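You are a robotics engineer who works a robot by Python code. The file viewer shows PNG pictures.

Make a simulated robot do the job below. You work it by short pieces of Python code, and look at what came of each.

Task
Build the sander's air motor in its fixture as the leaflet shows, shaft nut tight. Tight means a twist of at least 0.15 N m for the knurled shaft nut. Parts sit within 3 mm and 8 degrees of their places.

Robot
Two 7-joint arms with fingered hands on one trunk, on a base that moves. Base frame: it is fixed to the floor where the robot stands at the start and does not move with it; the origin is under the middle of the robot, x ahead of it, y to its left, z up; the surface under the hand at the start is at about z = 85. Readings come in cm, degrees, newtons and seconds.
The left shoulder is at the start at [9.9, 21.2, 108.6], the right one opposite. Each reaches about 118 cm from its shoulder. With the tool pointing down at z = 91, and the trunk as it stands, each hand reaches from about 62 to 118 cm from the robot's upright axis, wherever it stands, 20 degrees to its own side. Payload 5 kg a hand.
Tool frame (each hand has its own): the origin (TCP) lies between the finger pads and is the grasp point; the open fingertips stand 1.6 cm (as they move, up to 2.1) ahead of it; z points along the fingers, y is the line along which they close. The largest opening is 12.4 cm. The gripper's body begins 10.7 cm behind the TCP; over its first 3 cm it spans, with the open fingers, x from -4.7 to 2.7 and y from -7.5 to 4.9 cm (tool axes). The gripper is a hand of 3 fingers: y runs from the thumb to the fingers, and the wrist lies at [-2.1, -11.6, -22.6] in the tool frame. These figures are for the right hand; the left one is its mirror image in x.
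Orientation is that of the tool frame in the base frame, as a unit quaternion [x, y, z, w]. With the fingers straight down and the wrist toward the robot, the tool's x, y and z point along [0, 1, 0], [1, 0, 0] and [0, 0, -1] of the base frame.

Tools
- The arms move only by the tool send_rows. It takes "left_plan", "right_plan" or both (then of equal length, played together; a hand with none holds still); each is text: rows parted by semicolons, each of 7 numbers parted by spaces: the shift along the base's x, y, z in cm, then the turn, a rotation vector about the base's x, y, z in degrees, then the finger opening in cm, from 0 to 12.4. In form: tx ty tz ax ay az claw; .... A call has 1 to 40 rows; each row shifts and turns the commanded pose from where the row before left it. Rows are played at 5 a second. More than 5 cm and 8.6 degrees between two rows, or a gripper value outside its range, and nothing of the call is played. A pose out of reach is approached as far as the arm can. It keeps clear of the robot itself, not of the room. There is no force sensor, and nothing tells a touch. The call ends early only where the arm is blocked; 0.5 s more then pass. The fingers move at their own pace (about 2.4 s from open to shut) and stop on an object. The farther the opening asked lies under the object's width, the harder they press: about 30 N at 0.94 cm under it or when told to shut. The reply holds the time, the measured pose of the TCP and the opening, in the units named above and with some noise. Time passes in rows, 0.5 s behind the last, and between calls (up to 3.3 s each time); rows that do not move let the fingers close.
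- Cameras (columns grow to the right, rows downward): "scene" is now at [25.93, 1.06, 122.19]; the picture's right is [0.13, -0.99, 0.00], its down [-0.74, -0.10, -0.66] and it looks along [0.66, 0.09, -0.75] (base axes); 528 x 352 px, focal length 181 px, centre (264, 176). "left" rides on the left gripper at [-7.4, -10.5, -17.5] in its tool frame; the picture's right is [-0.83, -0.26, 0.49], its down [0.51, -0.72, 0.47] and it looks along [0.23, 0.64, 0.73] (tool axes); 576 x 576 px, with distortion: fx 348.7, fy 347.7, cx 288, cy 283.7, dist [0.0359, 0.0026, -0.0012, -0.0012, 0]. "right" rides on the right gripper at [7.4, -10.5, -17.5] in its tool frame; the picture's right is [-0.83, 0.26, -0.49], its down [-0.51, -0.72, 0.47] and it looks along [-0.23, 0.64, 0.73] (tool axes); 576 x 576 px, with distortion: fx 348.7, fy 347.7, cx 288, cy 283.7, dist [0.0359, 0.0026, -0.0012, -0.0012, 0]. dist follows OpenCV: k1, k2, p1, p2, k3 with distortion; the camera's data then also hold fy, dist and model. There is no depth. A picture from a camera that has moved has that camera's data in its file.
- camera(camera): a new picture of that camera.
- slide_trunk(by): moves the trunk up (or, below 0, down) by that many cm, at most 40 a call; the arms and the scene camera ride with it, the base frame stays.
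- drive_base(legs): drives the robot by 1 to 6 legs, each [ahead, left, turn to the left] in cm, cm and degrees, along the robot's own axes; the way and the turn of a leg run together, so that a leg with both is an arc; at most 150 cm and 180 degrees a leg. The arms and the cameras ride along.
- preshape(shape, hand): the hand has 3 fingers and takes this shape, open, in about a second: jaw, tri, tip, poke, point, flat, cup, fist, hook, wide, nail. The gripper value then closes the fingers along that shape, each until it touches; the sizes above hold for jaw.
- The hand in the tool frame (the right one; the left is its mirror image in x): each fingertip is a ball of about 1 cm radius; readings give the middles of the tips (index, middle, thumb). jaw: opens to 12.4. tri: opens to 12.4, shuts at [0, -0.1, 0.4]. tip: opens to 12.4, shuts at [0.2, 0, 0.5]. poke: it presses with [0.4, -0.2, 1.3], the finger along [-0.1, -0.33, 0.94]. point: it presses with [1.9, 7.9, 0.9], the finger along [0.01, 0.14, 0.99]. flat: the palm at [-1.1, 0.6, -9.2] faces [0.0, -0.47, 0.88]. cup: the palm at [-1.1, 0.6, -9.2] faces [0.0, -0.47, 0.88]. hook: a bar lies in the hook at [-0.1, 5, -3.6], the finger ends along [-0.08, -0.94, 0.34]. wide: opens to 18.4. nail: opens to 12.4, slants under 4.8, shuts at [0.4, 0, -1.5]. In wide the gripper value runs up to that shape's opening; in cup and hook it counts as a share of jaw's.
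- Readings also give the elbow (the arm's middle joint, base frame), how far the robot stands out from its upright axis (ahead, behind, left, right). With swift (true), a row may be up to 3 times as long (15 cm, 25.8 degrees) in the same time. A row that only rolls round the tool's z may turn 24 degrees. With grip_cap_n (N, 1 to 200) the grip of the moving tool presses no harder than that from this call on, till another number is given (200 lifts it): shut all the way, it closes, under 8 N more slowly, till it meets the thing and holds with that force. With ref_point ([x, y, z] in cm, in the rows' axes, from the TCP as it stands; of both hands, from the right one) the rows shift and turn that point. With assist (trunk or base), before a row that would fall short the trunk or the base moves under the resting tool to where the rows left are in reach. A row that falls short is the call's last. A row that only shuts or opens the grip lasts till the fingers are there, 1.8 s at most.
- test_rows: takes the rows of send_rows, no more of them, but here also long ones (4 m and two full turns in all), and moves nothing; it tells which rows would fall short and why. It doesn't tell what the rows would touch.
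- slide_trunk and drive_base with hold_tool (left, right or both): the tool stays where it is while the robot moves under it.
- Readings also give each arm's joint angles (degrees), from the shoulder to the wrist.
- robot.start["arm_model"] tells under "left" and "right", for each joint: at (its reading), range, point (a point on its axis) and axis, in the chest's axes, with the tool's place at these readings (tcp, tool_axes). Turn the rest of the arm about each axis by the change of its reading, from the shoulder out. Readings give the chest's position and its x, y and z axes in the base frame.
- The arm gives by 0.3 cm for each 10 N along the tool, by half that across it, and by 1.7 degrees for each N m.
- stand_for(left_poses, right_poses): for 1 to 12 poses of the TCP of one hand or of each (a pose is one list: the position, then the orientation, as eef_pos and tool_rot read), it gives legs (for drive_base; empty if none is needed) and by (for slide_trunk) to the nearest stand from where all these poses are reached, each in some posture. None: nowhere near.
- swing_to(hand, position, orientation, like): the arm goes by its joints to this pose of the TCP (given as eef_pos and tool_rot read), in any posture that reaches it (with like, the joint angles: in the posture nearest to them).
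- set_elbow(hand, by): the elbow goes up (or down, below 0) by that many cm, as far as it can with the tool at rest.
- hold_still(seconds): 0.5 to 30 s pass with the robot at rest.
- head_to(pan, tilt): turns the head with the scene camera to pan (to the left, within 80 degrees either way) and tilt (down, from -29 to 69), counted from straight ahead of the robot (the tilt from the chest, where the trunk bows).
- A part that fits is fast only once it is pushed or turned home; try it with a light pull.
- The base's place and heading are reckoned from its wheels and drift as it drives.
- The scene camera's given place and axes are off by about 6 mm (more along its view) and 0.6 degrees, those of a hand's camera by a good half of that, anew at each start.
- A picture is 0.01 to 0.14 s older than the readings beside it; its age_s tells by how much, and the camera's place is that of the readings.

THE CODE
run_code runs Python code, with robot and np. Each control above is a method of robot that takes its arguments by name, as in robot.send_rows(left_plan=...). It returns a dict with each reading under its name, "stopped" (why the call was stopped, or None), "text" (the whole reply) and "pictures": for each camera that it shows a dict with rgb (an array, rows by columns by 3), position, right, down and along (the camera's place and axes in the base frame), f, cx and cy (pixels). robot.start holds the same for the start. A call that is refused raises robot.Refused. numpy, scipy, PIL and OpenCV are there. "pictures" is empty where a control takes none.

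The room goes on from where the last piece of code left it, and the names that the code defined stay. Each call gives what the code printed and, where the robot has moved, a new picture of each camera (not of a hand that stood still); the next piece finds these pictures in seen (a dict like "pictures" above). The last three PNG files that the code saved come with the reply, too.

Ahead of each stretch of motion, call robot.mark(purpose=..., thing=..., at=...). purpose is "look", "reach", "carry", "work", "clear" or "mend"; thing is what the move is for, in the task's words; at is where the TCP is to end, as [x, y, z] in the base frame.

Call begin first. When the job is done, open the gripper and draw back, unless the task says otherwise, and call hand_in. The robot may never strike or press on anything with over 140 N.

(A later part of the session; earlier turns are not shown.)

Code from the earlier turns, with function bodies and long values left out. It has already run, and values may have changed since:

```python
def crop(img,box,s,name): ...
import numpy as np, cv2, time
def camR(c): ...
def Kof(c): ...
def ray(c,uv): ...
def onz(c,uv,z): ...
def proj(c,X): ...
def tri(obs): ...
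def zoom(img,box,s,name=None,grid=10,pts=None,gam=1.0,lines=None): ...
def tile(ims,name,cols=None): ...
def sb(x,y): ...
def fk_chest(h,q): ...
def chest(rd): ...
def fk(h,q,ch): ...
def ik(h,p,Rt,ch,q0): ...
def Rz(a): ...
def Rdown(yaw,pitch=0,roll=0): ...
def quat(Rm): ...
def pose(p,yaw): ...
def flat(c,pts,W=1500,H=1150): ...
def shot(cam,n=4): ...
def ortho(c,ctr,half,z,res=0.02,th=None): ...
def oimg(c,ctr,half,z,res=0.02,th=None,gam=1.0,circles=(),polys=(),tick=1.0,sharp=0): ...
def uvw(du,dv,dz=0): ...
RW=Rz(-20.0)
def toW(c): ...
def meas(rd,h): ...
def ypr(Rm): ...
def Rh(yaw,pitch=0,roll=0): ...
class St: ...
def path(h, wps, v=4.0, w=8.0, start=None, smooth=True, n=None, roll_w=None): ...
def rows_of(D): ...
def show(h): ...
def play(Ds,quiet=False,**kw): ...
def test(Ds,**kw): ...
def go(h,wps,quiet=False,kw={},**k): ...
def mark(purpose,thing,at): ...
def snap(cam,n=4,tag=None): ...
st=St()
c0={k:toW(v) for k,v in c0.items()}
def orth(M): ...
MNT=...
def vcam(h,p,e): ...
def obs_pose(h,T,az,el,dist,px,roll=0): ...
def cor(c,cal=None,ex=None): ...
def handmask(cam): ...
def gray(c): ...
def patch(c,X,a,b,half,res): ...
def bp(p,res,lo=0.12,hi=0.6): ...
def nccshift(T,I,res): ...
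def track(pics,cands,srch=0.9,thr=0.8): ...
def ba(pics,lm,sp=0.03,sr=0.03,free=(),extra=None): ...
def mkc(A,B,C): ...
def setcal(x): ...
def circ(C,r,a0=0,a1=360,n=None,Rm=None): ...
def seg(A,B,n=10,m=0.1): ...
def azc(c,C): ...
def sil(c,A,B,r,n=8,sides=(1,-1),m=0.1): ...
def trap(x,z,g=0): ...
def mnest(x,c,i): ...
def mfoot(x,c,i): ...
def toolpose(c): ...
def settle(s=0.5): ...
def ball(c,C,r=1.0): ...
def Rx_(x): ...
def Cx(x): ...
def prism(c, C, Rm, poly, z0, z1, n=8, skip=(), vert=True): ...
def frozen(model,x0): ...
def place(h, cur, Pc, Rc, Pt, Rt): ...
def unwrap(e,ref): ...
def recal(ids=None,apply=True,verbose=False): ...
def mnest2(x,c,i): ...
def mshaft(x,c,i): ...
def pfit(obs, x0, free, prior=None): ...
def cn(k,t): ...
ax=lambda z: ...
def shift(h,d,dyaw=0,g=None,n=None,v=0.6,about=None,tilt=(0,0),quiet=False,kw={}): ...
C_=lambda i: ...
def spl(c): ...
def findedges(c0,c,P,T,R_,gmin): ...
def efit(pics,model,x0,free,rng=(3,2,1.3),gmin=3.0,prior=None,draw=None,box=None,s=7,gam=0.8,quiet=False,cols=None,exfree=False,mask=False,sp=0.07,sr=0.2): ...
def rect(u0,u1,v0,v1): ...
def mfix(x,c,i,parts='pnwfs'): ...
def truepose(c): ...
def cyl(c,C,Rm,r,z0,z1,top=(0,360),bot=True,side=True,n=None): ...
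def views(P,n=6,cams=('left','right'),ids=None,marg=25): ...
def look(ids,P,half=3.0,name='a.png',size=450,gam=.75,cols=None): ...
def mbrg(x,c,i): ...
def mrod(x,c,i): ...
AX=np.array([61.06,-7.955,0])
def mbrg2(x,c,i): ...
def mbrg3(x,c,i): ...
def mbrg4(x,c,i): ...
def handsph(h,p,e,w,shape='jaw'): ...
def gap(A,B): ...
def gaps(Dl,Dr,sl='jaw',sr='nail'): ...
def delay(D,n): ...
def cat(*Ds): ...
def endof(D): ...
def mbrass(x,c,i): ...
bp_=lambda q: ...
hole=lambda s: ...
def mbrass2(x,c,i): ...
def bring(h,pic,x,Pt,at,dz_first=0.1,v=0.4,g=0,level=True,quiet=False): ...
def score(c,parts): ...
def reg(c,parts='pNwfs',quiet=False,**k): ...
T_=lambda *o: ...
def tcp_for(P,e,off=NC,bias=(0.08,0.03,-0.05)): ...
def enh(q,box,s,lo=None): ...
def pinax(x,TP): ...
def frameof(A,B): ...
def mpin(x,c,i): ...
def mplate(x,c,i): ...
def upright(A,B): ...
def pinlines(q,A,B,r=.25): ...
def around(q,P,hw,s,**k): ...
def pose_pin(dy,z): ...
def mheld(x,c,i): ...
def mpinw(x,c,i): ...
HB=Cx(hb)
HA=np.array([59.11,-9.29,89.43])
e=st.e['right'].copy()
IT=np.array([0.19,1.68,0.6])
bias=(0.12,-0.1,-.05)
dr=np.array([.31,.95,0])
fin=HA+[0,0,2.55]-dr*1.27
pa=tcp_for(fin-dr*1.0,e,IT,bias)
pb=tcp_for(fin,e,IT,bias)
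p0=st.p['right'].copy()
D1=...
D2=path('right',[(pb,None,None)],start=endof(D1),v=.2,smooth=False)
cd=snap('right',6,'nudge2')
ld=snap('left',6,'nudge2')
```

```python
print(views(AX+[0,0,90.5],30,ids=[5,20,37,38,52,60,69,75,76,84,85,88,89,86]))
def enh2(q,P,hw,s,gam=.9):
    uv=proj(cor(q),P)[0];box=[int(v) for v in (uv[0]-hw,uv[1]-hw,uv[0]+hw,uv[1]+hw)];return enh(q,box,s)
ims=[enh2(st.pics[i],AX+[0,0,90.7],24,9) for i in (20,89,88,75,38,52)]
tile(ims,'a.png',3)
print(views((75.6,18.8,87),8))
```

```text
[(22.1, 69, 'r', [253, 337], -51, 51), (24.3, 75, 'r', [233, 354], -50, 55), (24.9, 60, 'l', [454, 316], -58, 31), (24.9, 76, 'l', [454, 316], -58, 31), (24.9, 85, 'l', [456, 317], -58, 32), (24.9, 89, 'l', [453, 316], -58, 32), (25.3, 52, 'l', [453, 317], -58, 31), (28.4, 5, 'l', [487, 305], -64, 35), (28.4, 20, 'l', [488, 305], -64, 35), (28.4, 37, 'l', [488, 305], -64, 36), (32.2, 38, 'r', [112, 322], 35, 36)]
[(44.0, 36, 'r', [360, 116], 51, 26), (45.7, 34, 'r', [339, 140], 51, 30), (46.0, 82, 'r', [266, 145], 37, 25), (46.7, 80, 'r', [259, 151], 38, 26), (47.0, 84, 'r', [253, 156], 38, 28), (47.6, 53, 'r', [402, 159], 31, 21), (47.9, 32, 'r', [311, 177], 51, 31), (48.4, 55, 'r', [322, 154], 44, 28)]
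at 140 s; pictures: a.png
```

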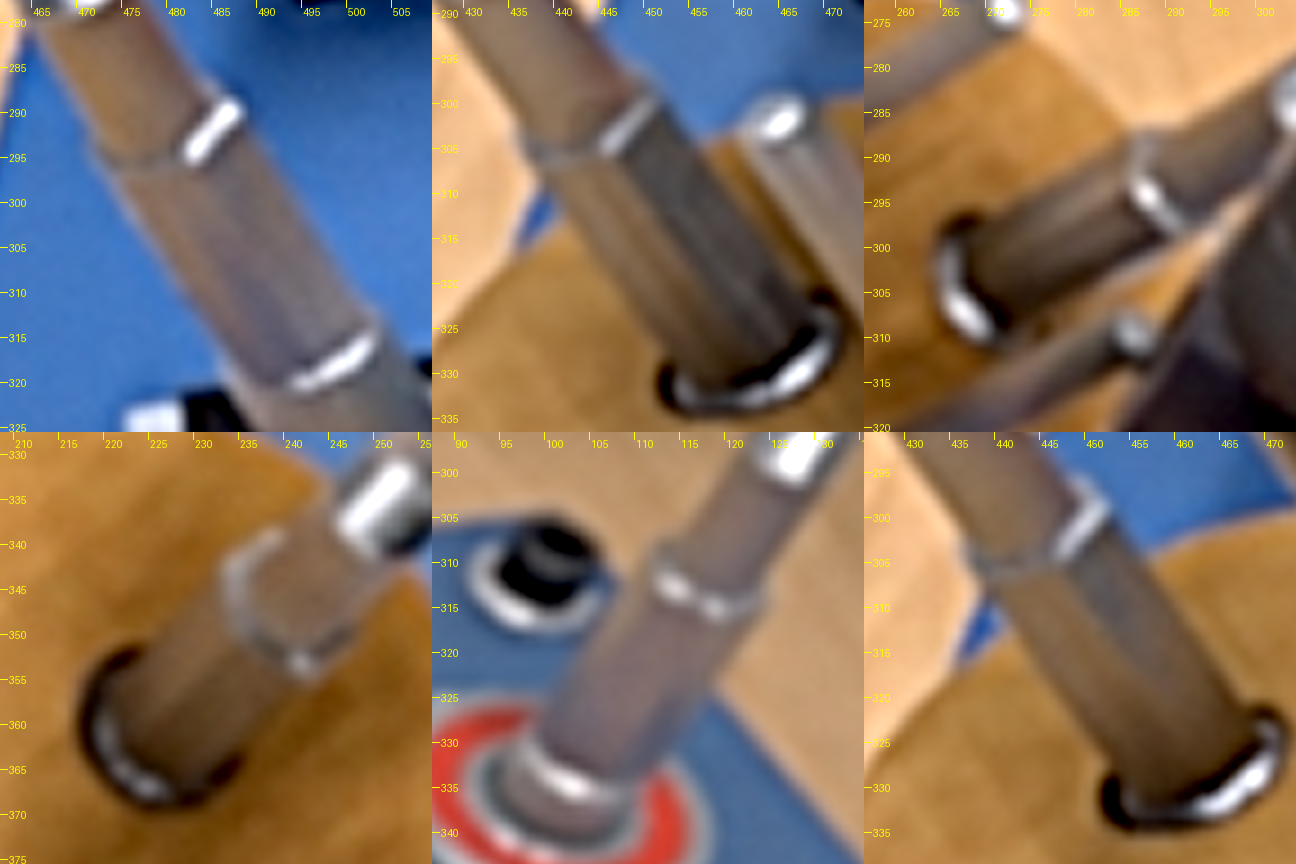

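```python
def mhex(x,c,i):
    C=np.array([x['u'],x['v'],0]);Rm=Rz(x['a']);poly=[x['R']*np.array([np.cos(k*np.pi/3),np.sin(k*np.pi/3)]) for k in range(6)]
    E=prism(c,C,Rm,poly,89.7,x['z'],5); a=azc(c,C)
    return [e for e in E if (e[0][:,2].min()>89.8 and ((e[0].mean(0)-C)[:2]@[np.cos(np.radians(a)),np.sin(np.radians(a))]>-.1 or abs(e[1][0][2])>.5))]
XH=efit([st.pics[i] for i in (20,89,88,75,38)],mhex,dict(u=AX[0],v=AX[1],z=91.6,a=0,R=.56),['u','v','z','a','R'],rng=(1.5,1),gmin=1.5)
RO,e=tri([(cor(c0['left']),(351.7,386.3)),(C_(3),(861.5-576,384)),(C_(1),(352,211))]); print(RO,e)
def camgap(h,q,rd=None):
    rd=rd or st.rd;p,Rm,pts=fk(h,q,chest(rd));cam=p+Rm@MNT[h][0];w=pts[5];el=pts[3];d=(el-w)/np.linalg.norm(el-w);s=(cam-w)@d
    return round(float(s),1),round(float(np.linalg.norm(cam-w-s*d)),1)
print('blind',camgap('left',st.pics[39]['q']),'ok',camgap('left',st.pics[50]['q']))
for P,yw in [((61,-8,92),-80),((75.6,18.8,88),-60),((75.6,18.8,88),-80)]:
    q,e=ik('left',RW.T@np.array(P,float),RW.T@Rh(yw),chest(st.rd),np.array(st.pics[50]['q'])); print(P,yw,q.round(),round(e,2),camgap('left',q))
for az,el,dist,px in [(45,36,27,(100,320)),(55,36,27,(100,320)),(35,36,27,(100,320)),(45,36,27,(80,320))]:
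    pR,eR=obs_pose('right',AX+[0,0,91.5],az,el,dist,px,0); Rr=handsph('right',pR,eR,3)
    print(az,pR,eR,(Rr[0][:,2]-Rr[1]).min().round(1),[gap(handsph('left',(60.7,-8,z),-80,5),Rr) for z in (91,93,96.5)])
```

```text
u=61.046(0.01) v=-7.964(0.01) z=91.693(0.01) a=-0.611(1.23) R=0.559(0.00) | n [(26, 26), (26, 26), (21, 21), (24, 26), (20, 21)] med 0.2 
[75.79 18.29 86.66] [0.27, 0.18, 0.09]
blind (10.2, 3.6) ok (1.4, 10.8)
(61, -8, 92) -80 [103.  29. -46.  89.  86. -87. -29.] 0.0 (6.9, 8.4)
(75.6, 18.8, 88) -60 [106.  36. -42.  60.  83. -85. -46.] 0.0 (8.2, 7.1)
(75.6, 18.8, 88) -80 [110.  30. -42.  46.  87. -95. -69.] 0.0 (10.1, 3.9)
45 [ 64.96 -18.51  98.81] [ 41.35 -32.07  -5.71] 96.0 [np.float64(2.5), np.float64(2.3), np.float64(2.0)]
55 [ 66.73 -17.67  98.81] [ 51.35 -32.07  -5.71] 96.0 [np.float64(2.9), np.float64(2.6), np.float64(2.2)]
35 [ 63.06 -19.02  98.81] [ 31.35 -32.07  -5.71] 96.0 [np.float64(2.5), np.float64(2.4), np.float64(2.1)]
45 [ 65.36 -19.09  99.44] [ 40.58 -33.38  -7.31] 96.6 [np.float64(3.5), np.float64(3.2), np.float64(2.8)]
at 140 s; pictures: none, as the robot has not moved
```

```python
pR,eR=obs_pose('right',AX+[0,0,91.5],40,36,28,(85,320),0); print(pR,eR)
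Dr=path('right',[(st.p['right']+[0,-1,3.3],(44,-12,-11),2),(pR,eR,3)],v=1.6,w=5)
eL=np.array([-30.,0,0]); pl=np.array([RO[0],RO[1],91.0])-Rh(*eL)@[.38,.05,0]-[.2,0,-.2]
Dl=path('left',[(pl+[-1.5,-3,3],(-35,-6,1),5.6),(pl,eL,5.6)],v=2.6,w=6)
print(gaps(Dl,Dr,sr='jaw'),test({'left':Dl,'right':Dr}))
mark('reach','rotor',pl)
play({'left':Dl,'right':Dr}); settle()
c=snap('right',6,'obs rotor'); l=snap('left',8,'rotor hover'); reg(c,'pwfs')
tile([enh2(l,(RO[0],RO[1],87),45,8),enh2(c,AX+[0,0,91.3],45,8)],'a.png')
```

```text
[ 63.67 -19.79  99.87] [ 35.76 -33.05  -6.91]
[8.3, 9.7, 12.1, 14.9, 17.6, 20.5, 23.6, 26.6, 28.5, 29.8, 30.6] every row is in reach
left fingertips at the last pose, as now bent (base frame): [[68.5, 41.1, 90.5], [68.9, 43.6, 90.5], [61.2, 43.3, 90.7]]
right fingertips at the last pose, as now bent (base frame): [[67.5, 4.7, 100.3], [65.1, 0.0, 104.5], [65.9, 2.1, 98.7]]
t 142.2 chest [-5.76, -15.29, 109.69]
left cmd [75.35 17.99 91.2 ] [-30.   0.   0.] g5.60 | dp [ 0.19  0.06 -0.11] dr [-0.04  0.11  0.02] w 5.61 q [104.9, 40.7, -44.7, 74.5, 69.3, -77.1, -7.7] tips [[-0.88, 3.75, 0.46], [1.57, 3.8, 0.53], [0.04, -3.86, 0.32]]
right cmd [ 63.67 -19.79  99.87] [ 35.76 -33.05  -6.91] g3.00 | dp [ 0.05  0.03 -0.01] dr [ 0.08  0.12 -0.2 ] w 2.84 q [127.1, 53.3, -86.0, 116.4, 39.7, -40.4, 51.7] tips [[0.24, 2.44, 0.6], [-1.2, -0.39, -5.63], [0.03, -2.63, 0.33]]
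reg 90 right score 51 true-cmd [ 0.1  -0.2  -0.25] [-0.21  0.07  0.01]
at 143 s; pictures: scene, right, left, a.png
```

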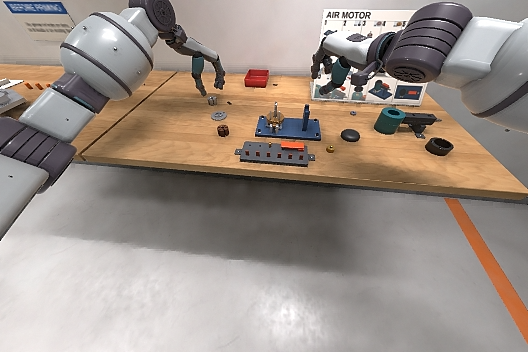

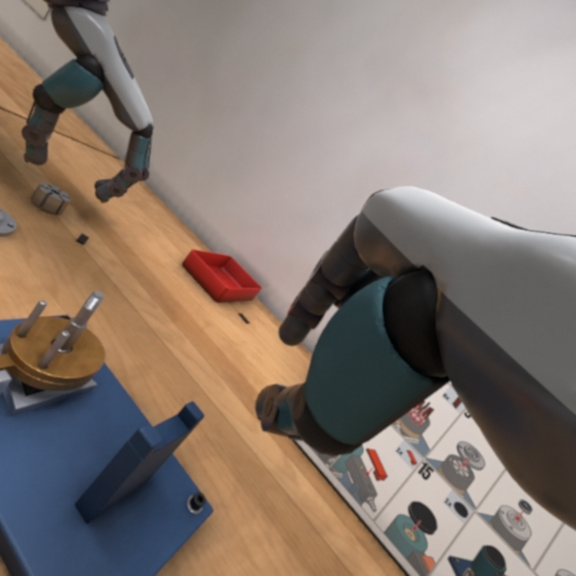

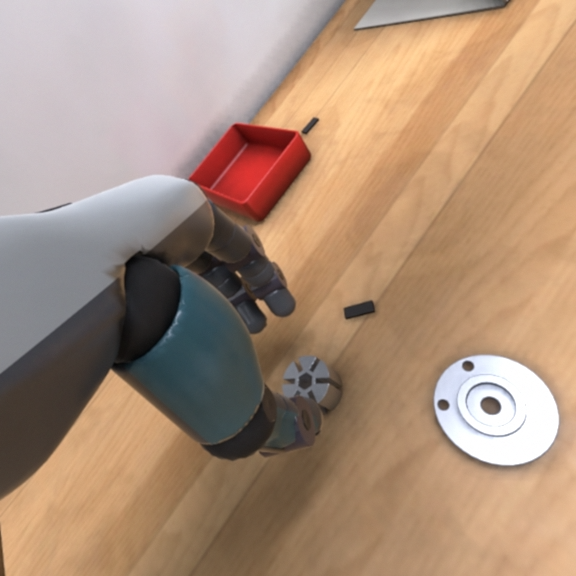

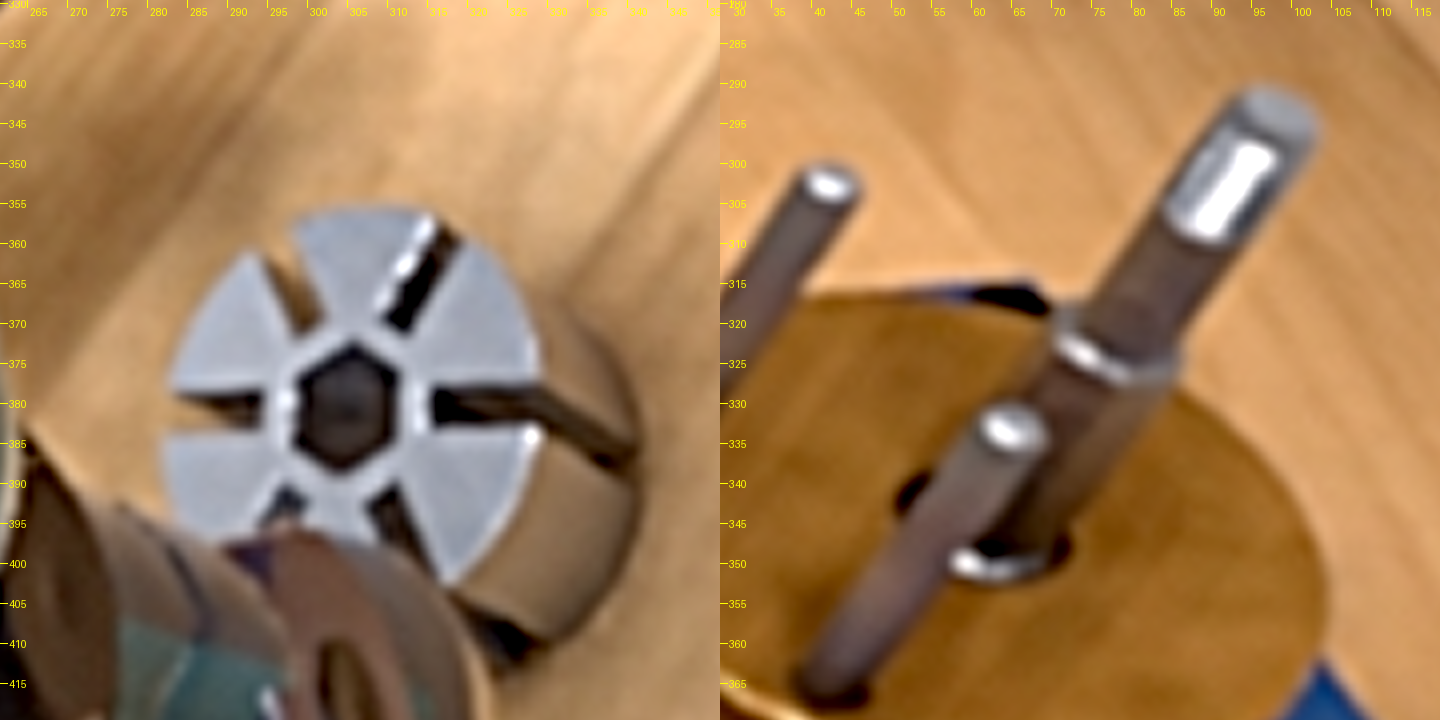

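```python
def mrotor(x,c,i,hexa=True,slots=range(6),rim=range(6),bot=None):
    C=Cx(x);Rm=Rx_(x);W=lambda a,*q:C+Rm@Rz(a)@np.array(q);E=[]
    for k in range(6):
        a=30+60*k
        if hexa: E.append(seg(W(a,x['f'],-x['f']*.577,0),W(a,x['f'],x['f']*.577,0),4,.25))
        if k in slots: E+=[seg(W(a,x['r0'],s*x['w']/2,0),W(a,x['r'],s*x['w']/2,0),6,.15) for s in (1,-1)]+[seg(W(a,x['r0'],-.05,0),W(a,x['r0'],.05,0),2,0)]
        if k in rim: E.append(circ(C,x['r'],a+12,a+48,6,Rm))
    if bot:
        az=azc(c,C)-x['a'];E.append(circ(C+Rm@[0,0,-x['h']],x['r'],az+bot[0],az+bot[1],14,Rm))
    return E
P=onz(cor(l),(304.3,380.4),87.25); Q=onz(cor(l),(327,380),87.25); a0=np.degrees(np.arctan2(*(Q-P)[1::-1]))-30; print(P,a0)
XR=efit([l],lambda x,c,i:mrotor(x,c,i,bot=(0,80)),dict(u=P[0],v=P[1],z=87.25,a=a0,r=1.75,f=.52,w=.34,r0=.8,h=2.2),['u','v','a','r','f','w','r0','h'],rng=(1.5,1),draw='a.png',s=8)
print(truepose(l)[0]-st.p['left'])
print(tri([(cor(l),(304.3,380.4)),(cor(c),(51,190.5))]))
def mrear(x,c,i):
    C=Cx(x);Rm=Rx_(x);E=cyl(c,C,Rm,x['r'],-x['h'],0,side=False,bot=False)+[circ(C+[0,0,x['hb']],x['rb'],Rm=Rm),circ(C+[0,0,x['hb']],x['rk'],Rm=Rm),circ(C+[0,0,x['hf']],x['ri'],Rm=Rm)]
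    for s in (-1,1): E.append(circ(C+Rm@Rz(s*35)@[2.367,0,0],x['rh'],n=12,Rm=Rm))
    return E
for uv in [(468,366),(443,404),(490,406)]: print(onz(cor(l),uv,85.5))
tile([enh2(l,(66.5,13.2,85.5),70,5.5),enh2(st.pics[36],(66.5,13.2,85.5),35,11)],'b.png')
```

```text
[75.61 18.66 87.25] -175.09034183347163
u=75.571(0.00) v=18.656(0.00) a=-174.787(0.18) r=1.804(0.01) f=0.510(0.01) w=0.351(0.01) r0=0.787(0.01) h=2.330(0.03) | n [(148, 158)] med 0.11 
[ 0.22  0.19 -0.09]
(array([75.37, 18.72, 87.32]), [0.18, 0.18])
[68.17 12.01 85.5 ]
[68.2  14.72 85.5 ]
[66.24 13.41 85.5 ]
at 143 s; pictures: a.png, b.png
```

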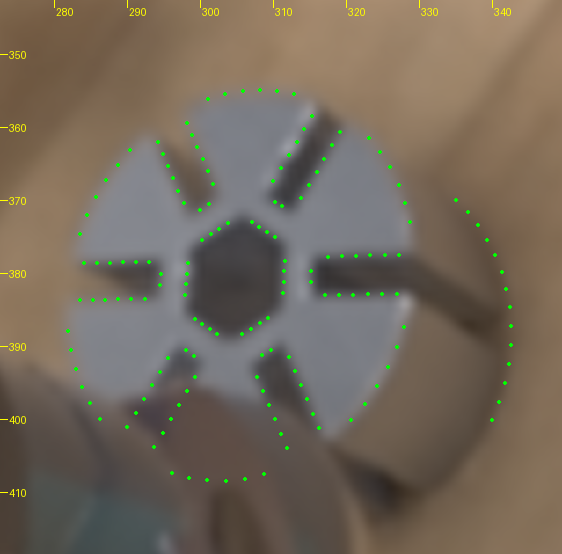

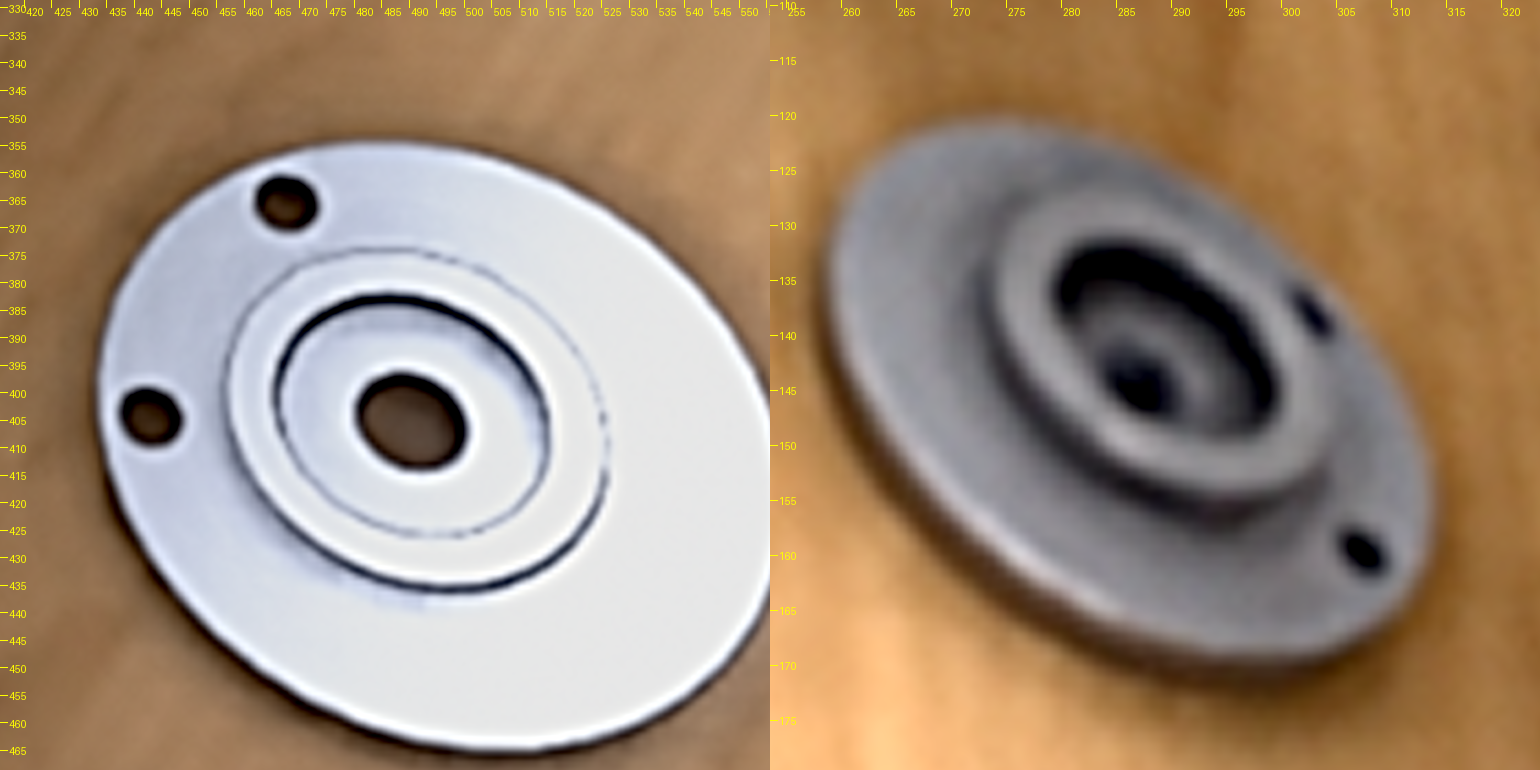

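```python
eL=np.array([-15.,0,0]); bias=truepose(l)[0]-st.p['left']
pl=np.array([XR['u'],XR['v'],87.15])-Rh(*eL)@[.35,.03,0]-bias
go('left',[(pl+[0,0,2],eL,5.2),(pl,eL,5.0)],v=1.2,w=6)
go('left',[(None,None,0)],n=1,kw=dict(grip_cap_n=15)); settle(); show('left')
mark('carry','rotor',AX+[0,0,91.4])
go('left',[(pl+[0,0,3.5],None,0)],v=1.2)
l=snap('left',6,'rotor lifted')
tp,tR=truepose(l); P=tp+tR@[.35,0,-.2]
enh2(l,P,45,8).save('a.png')
```

```text
t 144.3 chest [-5.75, -15.31, 109.69]
left cmd [75.23 18.14 87.24] [-15.   0.   0.] g5.00 | dp [ 0.26 -0.08 -0.03] dr [-0.15  0.05 -0.22] w 5.03 q [101.2, 41.8, -45.9, 79.8, 58.7, -75.0, 10.6] tips [[-0.92, 3.4, 0.48], [1.57, 3.53, 0.47], [-0.03, -3.56, 0.33]]
t 145.8 chest [-5.76, -15.31, 109.69]
left cmd [75.23 18.14 87.24] [-15.   0.   0.] g0.00 | dp [ 0.24 -0.07 -0.05] dr [-0.15  0.05 -0.22] w 2.7 q [101.1, 41.8, -45.9, 79.8, 58.7, -75.0, 10.6] tips [[-0.85, 1.73, 0.54], [1.51, 2.14, 0.49], [-0.04, -2.84, 0.28]]
left cmd [75.23 18.14 87.24] [-15.   0.   0.] g0.00 | dp [ 0.24 -0.08 -0.03] dr [-0.15  0.05 -0.22] w 2.51 q [101.2, 41.8, -45.9, 79.8, 58.7, -75.0, 10.6] tips [[-0.92, 1.68, 0.5], [1.58, 2.11, 0.51], [-0.02, -2.82, 0.44]]
t 147.7 chest [-5.75, -15.31, 109.73]
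left cmd [75.23 18.14 90.74] [-15.   0.   0.] g0.00 | dp [ 0.23 -0.25 -0.17] dr [-0.15  0.05 -0.22] w 2.53 q [104.1, 41.7, -46.3, 79.5, 59.9, -77.2, 10.7] tips [[-0.89, 1.69, 0.47], [1.61, 2.19, 0.48], [-0.03, -2.68, 0.37]]
at 148 s; pictures: scene, left, a.png
```

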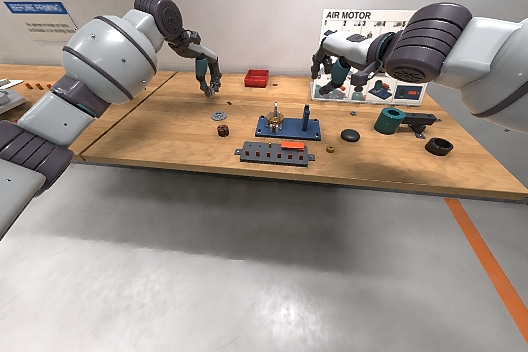

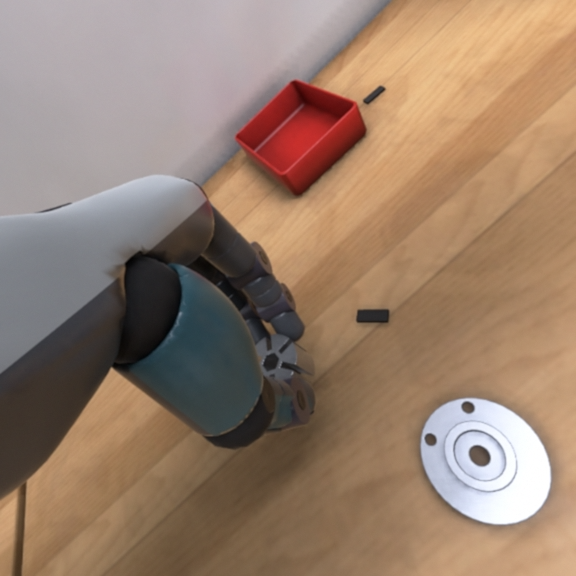

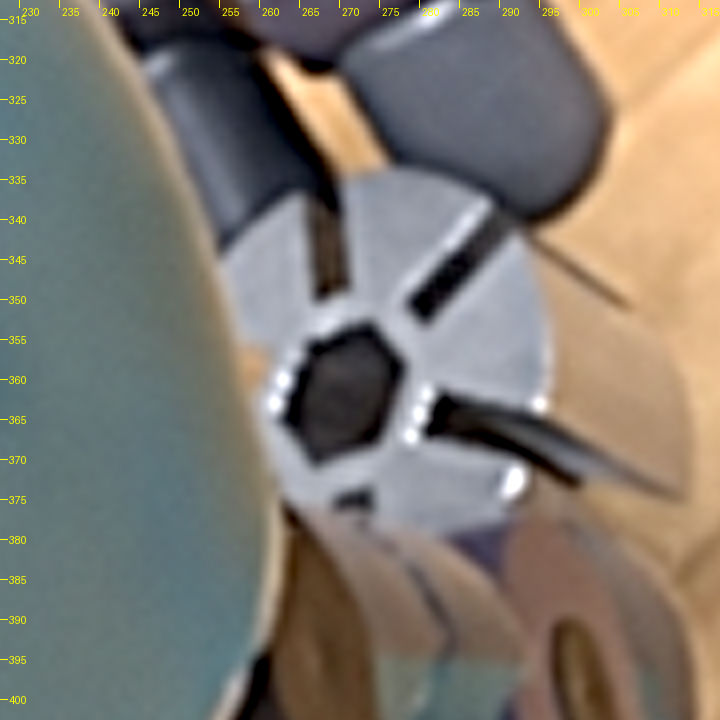

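```python
zt=87.33+3.5
P=onz(cor(l),(270.3,361.7),zt); 
x0=dict(XR);x0.update(u=P[0],v=P[1],z=zt,a=5.2,ru=0,rv=0,h=2.28)
def mrotL(x,c,i):
    C=Cx(x);Rm=Rx_(x);E=mrotor(x,c,i,slots=(3,4,5),rim=(3,4,5),bot=None)
    return E+[circ(C+Rm@[0,0,-x['h']],x['r'],200-x['a'],260-x['a'],10,Rm)]
xr=efit([l],mrotL,x0,['u','v','z','a','ru','rv'],rng=(2.5,1.5,1),prior=dict(z=.05,ru=4,rv=4),draw='a.png',s=8)
tp,tR=truepose(l); print(tR.T@(Cx(xr)-tp))
```

```text
u=75.510(0.04) v=18.701(0.01) z=90.771(0.05) a=6.333(0.29) ru=-0.182(0.47) rv=1.897(0.51) | n [(90, 94)] med 0.11 
[ 0.6  -0.1  -0.23]
at 148 s; pictures: a.png
```

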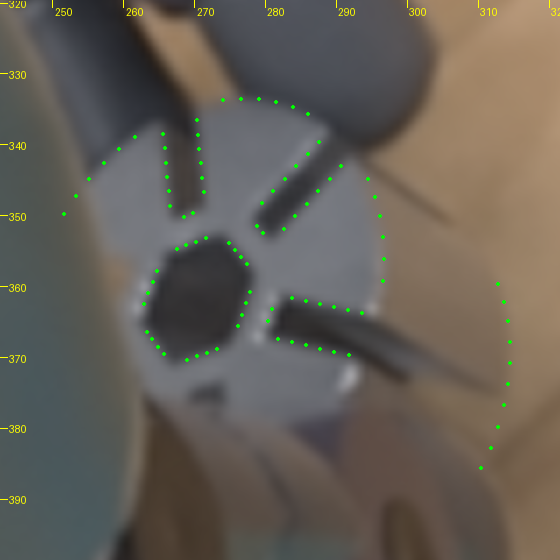

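```python
pc,e=place('left',(st.p['left']+[.2,.02,-.13],tR),st.p['left']+[.2,.02,-.13]+(Cx(xr)-tp),Rx_(xr),AX+[0,0,97.1],Rz(-60.2)); print(pc,e)
Dl=path('left',[((73,13,95),(-28,0,0),0),((63,-4,98),(-73,e[1],e[2]),0),(pc+[0,.2,.4],e,0),(pc,e,0)],v=2.8,w=7)
print(gaps(Dl,path('right',[(None,None,None)]),sr='jaw'))
play({'left':Dl}); settle()
c=snap('right',6,'rotor over'); l=snap('left',6,'rotor over'); reg(c,'pwfs');reg(l,'pwfst')
tile([enh2(l,AX+[0,0,96.3],45,8),enh2(c,AX+[0,0,95.5],45,8)],'a.png')
```

```text
[60.28 -8.17 97.  ] [-81.54  -1.79   0.67]
[27.4, 27.1, 26.5, 26.0, 25.4, 23.1, 20.4, 17.8, 15.2, 12.7, 10.5, 8.4, 6.5, 5.1, 4.4]
t 151.0 chest [-5.72, -15.36, 109.85]
left cmd [60.28 -8.17 97.  ] [-81.54  -1.79   0.67] g0.00 | dp [ 0.23 -0.03 -0.04] dr [ 0.21  0.15 -0.09] w 2.51 q [106.1, 28.9, -45.2, 89.3, 89.0, -89.3, -28.8] tips [[-0.89, 1.69, 0.47], [1.61, 2.14, 0.5], [-0.03, -2.68, 0.37]]
reg 93 right score 52 true-cmd [ 0.1  -0.21 -0.25] [-0.23  0.06  0.06]
reg 94 left score 112 true-cmd [ 0.28  0.09 -0.01] [ 0.05  0.   -0.27]
at 151 s; pictures: scene, left, a.png
```

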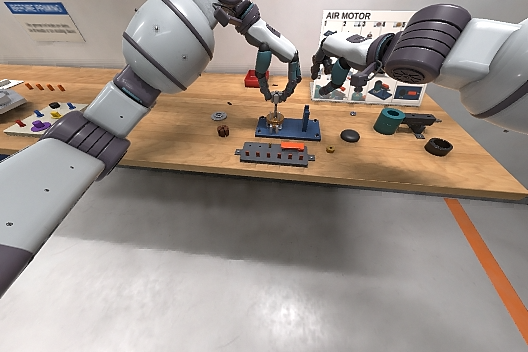

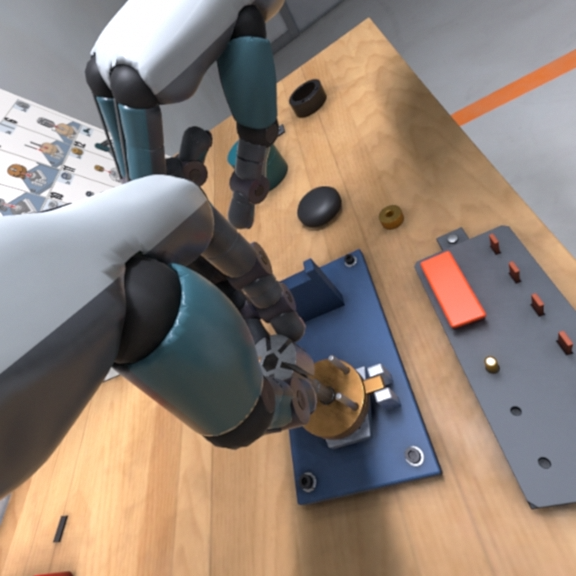

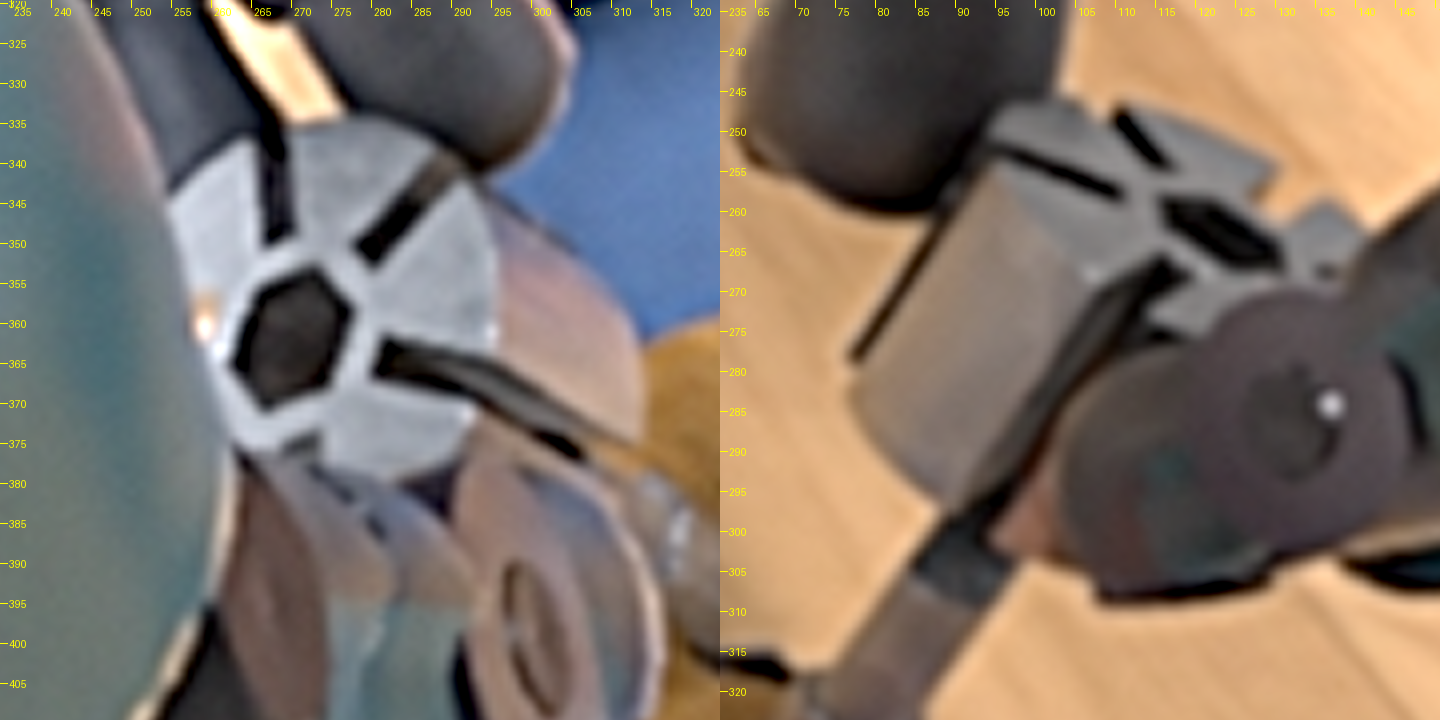

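```python
src=open('lib9.py').read()
src=src.replace("    if 's' in parts:\n","""    if 'b' in parts:
        az=azc(c,AX);E+=[circ(AX+[0,0,88.23],2.885,az-75,az+75,24)]
    if 'B' in parts: E+=[circ(AX+[0,0,89.43],2.885,0,360,48)]
    if 'i' in parts:
        for H in (HA,HB): E+=sil(c,H,H+[0,0,2.9],.25,8)
    if 'r' in parts: E+=sil(c,AX+[0,0,91.8],AX+[0,0,94.1],.39,8)
    if 's' in parts:
""")
open('lib9.py','w').write(src); exec(src)
reg(st.pics[90],'pwfsbBir');reg(c,'pwfsbBir');reg(l,'pwfstbBi')
def mrot2(x,c,i):
    C=Cx(x);Rm=Rx_(x)
    if c['cam']=='left': return mrotor(x,c,i,slots=(3,4,5),rim=(3,4,5))+[circ(C+Rm@[0,0,-x['h']],x['r'],140-x['a'],190-x['a'],10,Rm)]
    return mrotor(x,c,i,slots=(2,3,1),rim=(1,2,3))+[circ(C+Rm@[0,0,-x['h']],x['r'],155-x['a'],205-x['a'],10,Rm)]+sil(c,C+Rm@[0,0,-x['h']],C+Rm@[0,0,-1],x['r'],5,sides=(-1,))
P,e=tri([(cor(l),(270.3,361.7)),(cor(c),(123,262.7))]); print(P,e)
x0=dict(xr);x0.update(u=P[0],v=P[1],z=P[2],a=-60.2,ru=0,rv=0)
xr=efit([l,c],mrot2,x0,['u','v','z','a','ru','rv','h'],rng=(2,1.2),draw='a.png',s=8)
print(Cx(xr)+Rx_(xr)@[0,0,-xr['h']]-AX)
```

```text
reg 90 right score 135 true-cmd [ 0.   -0.17 -0.16] [-0.2   0.16 -0.1 ]
reg 93 right score 131 true-cmd [ 0.   -0.18 -0.16] [-0.22  0.14 -0.11]
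reg 94 left score 159 true-cmd [0.27 0.04 0.03] [ 0.01  0.12 -0.16]
[61.22 -8.01 97.11] [0.01, 0.01]
u=61.251(0.01) v=-8.032(0.00) z=97.100(0.01) a=-60.229(0.23) ru=-0.954(0.35) rv=0.502(0.25) h=2.319(0.01) | n [(91, 94), (92, 99)] med 0.14 
[ 0.17 -0.12 94.78]
at 151 s; pictures: a.png
```

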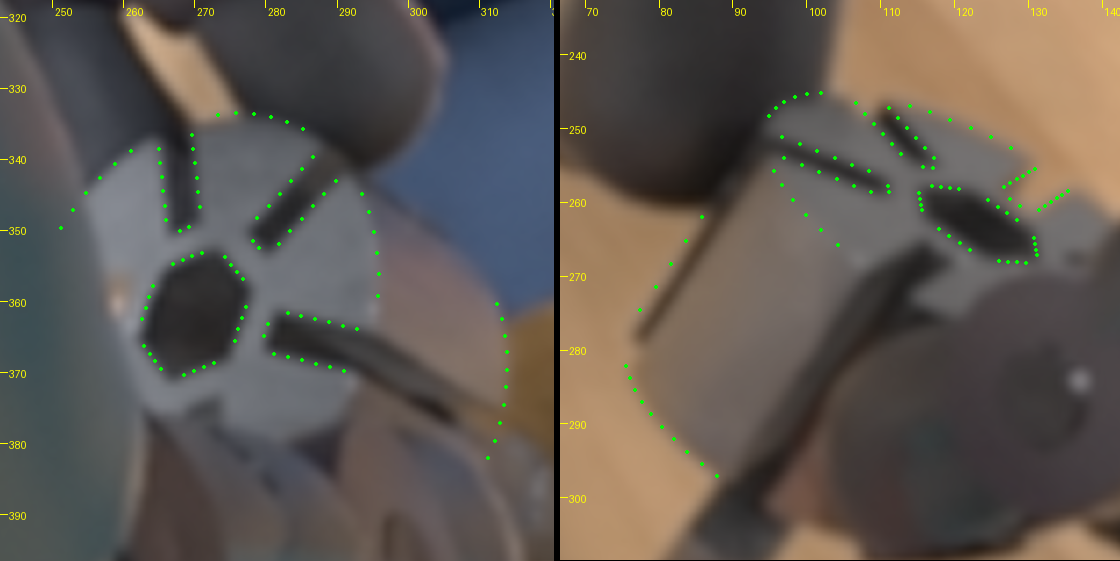

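```python
bring('left',l,xr,AX+[0,0,94.3],-60.1,dz_first=.2,v=.4)
c=snap('right',6,'rotor hex'); l=snap('left',6,'rotor hex'); reg(c,'pwfsbBi');reg(l,'pwfstbBi')
x0=dict(xr);x0.update(u=AX[0],v=AX[1],z=94.3,a=-60.1,ru=0,rv=0)
xr=efit([l,c],mrot2,x0,['u','v','z','a','ru','rv'],rng=(2,1.2),draw='a.png',s=8)
print(Cx(xr)+Rx_(xr)@[0,0,-xr['h']]-AX)
```

```text
t 153.4 chest [-5.72, -15.36, 109.85]
left cmd [60.09 -8.09 94.19] [-81.43  -0.92   1.3 ] g0.00 | dp [ 0.11 -0.11 -0.15] dr [ 0.13  0.22 -0.2 ] w 2.51 q [103.8, 29.5, -45.8, 90.8, 87.3, -87.9, -29.4] tips [[-0.89, 1.69, 0.47], [1.61, 2.14, 0.5], [-0.03, -2.68, 0.37]]
reg 95 right score 110 true-cmd [ 0.01 -0.18 -0.17] [-0.23  0.13 -0.06]
reg 96 left score 148 true-cmd [ 0.18  0.03 -0.07] [-0.13 -0.17 -0.16]
u=60.974(0.01) v=-7.969(0.00) z=94.198(0.01) a=-60.537(0.23) ru=0.062(0.35) rv=-0.188(0.26) | n [(91, 94), (93, 99)] med 0.2 
[-0.08 -0.01 91.88]
at 153 s; pictures: scene, left, a.png
```

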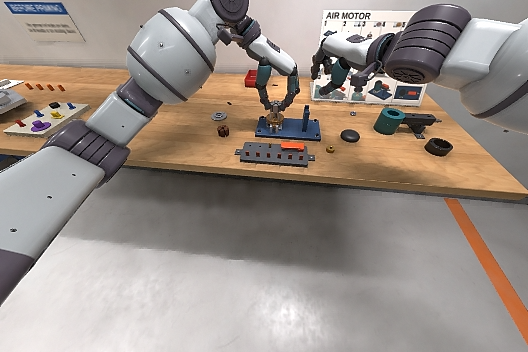

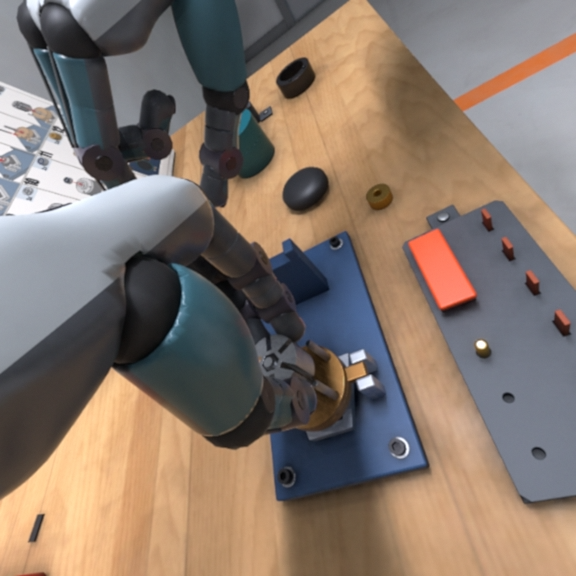

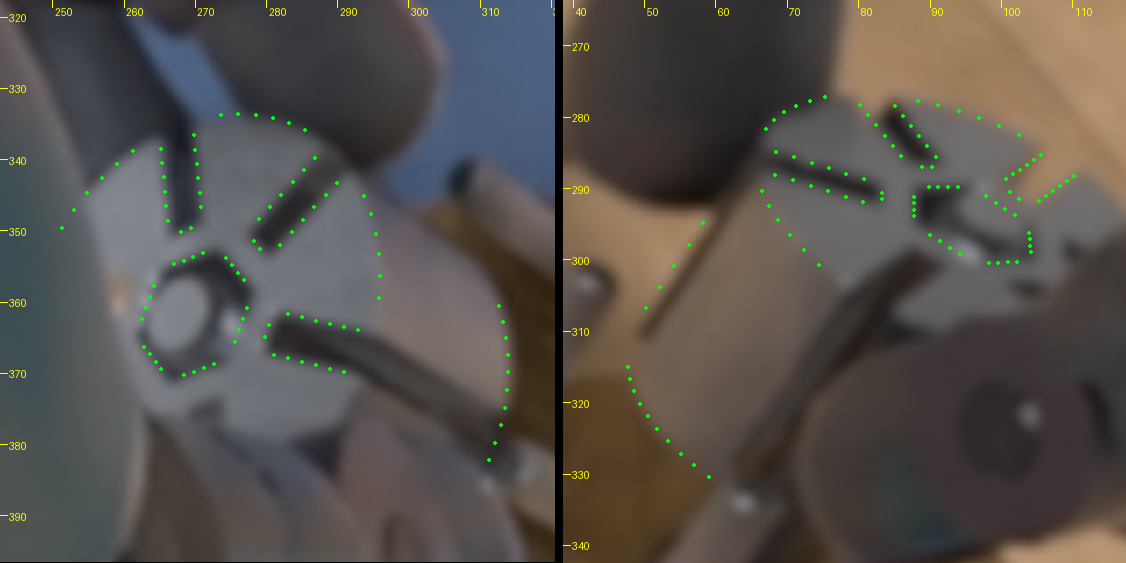

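```python
bring('left',l,xr,AX+[0,0,93.35],-60.1,dz_first=.03,v=.15)
c=snap('right',6,'rotor on'); l=snap('left',6,'rotor on'); reg(c,'pwfsbB');reg(l,'pwfstbB')
x0=dict(xr);x0.update(u=AX[0],v=AX[1],z=93.4,a=-60.1,ru=0,rv=0)
xr=efit([l,c],mrot2,x0,['u','v','z','a','ru','rv'],rng=(3,2,1.2),draw='a.png',s=8,box=42)
print(Cx(xr)+Rx_(xr)@[0,0,-xr['h']]-AX)
```

```text
t 155.1 chest [-5.68, -15.47, 109.79]
left cmd [60.18 -8.08 93.34] [-80.99  -0.95   1.11] g0.00 | dp [ 0.12 -0.16 -0.13] dr [-0.04  0.05 -0.06] w 2.51 q [103.7, 30.1, -46.6, 91.0, 87.3, -86.8, -29.3] tips [[-0.89, 1.69, 0.47], [1.61, 2.14, 0.5], [-0.03, -2.68, 0.37]]
reg 97 right score 87 true-cmd [ 0.04 -0.21 -0.2 ] [-0.19  0.08 -0.03]
reg 98 left score 130 true-cmd [ 0.2   0.07 -0.03] [-0.09 -0.15  0.01]
u=61.097(0.01) v=-7.934(0.01) z=93.377(0.01) a=-60.052(0.25) ru=0.216(0.34) rv=-0.290(0.25) | n [(89, 94), (92, 99)] med 0.23 
[ 0.05  0.03 91.06]
at 155 s; pictures: scene, left, a.png
```

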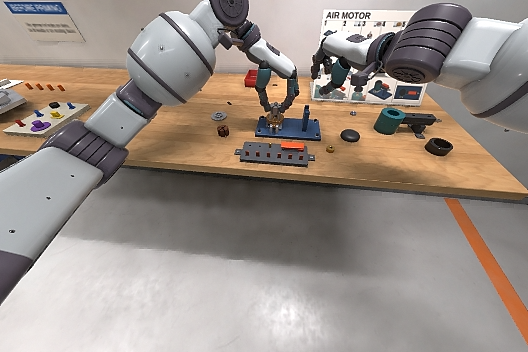

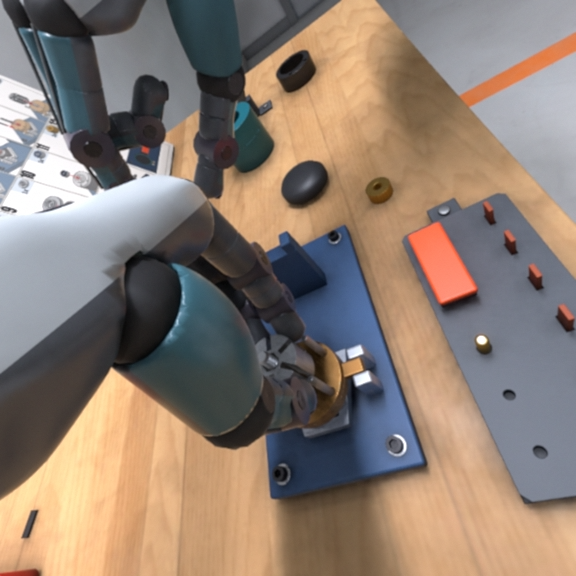

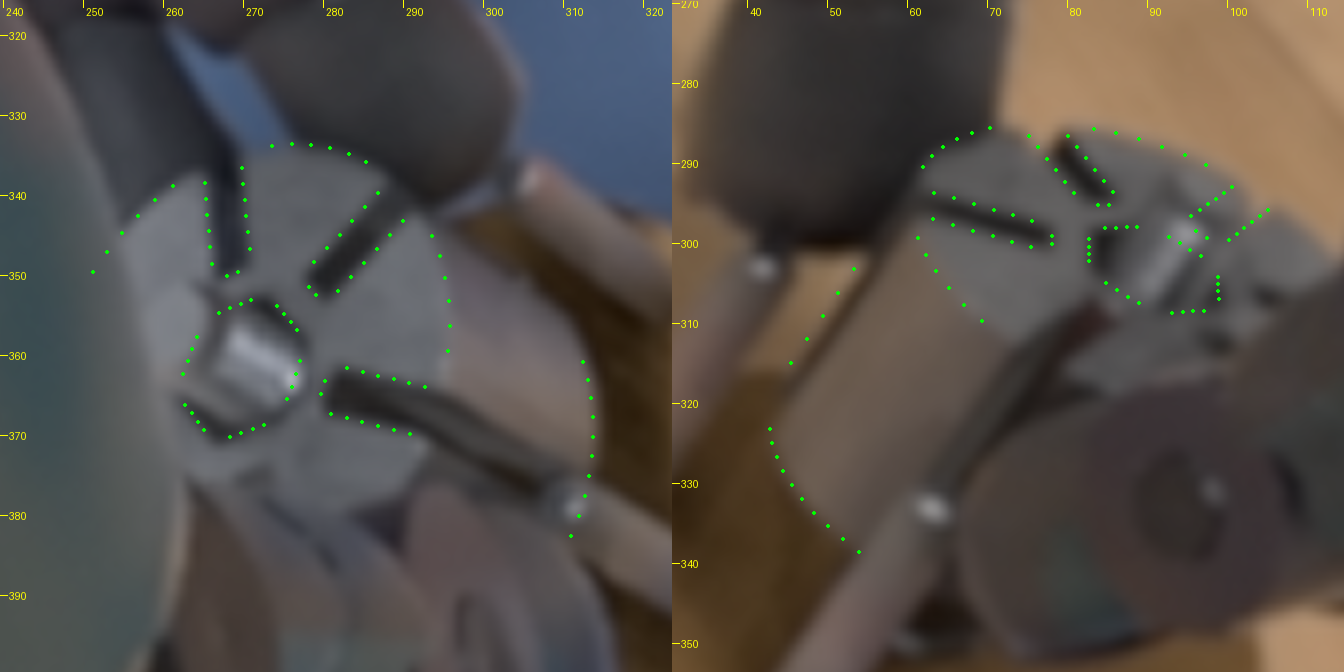

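```python
mark('clear','rotor',st.p['left']+[0,0,3])
go('left',[(None,None,4.4)],n=1,quiet=True)
go('left',[(st.p['left']+[0,0,2.5],None,4.8)],v=1.2)
c=snap('right',6,'rotor free'); l=snap('left',6,'rotor free'); reg(c,'pwfsbr');reg(l,'pwfstb')
tile([enh2(l,AX+[0,0,91.3],50,7),enh2(c,AX+[0,0,91.3],50,7)],'a.png')
```

```text
t 157.6 chest [-5.7, -15.49, 109.79]
left cmd [60.18 -8.08 95.84] [-80.99  -0.95   1.11] g4.80 | dp [ 0.19 -0.03 -0.23] dr [ 0.07  0.04 -0.06] w 4.82 q [105.5, 29.5, -46.0, 90.4, 88.0, -88.4, -28.4] tips [[-0.83, 3.32, 0.57], [1.54, 3.38, 0.51], [-0.02, -3.47, 0.3]]
reg 99 right score 72 true-cmd [-0.03 -0.22 -0.15] [-0.18  0.03 -0.06]
reg 100 left score 123 true-cmd [ 0.25  0.11 -0.07] [-0.06 -0.15 -0.06]
at 158 s; pictures: scene, left, a.png
```

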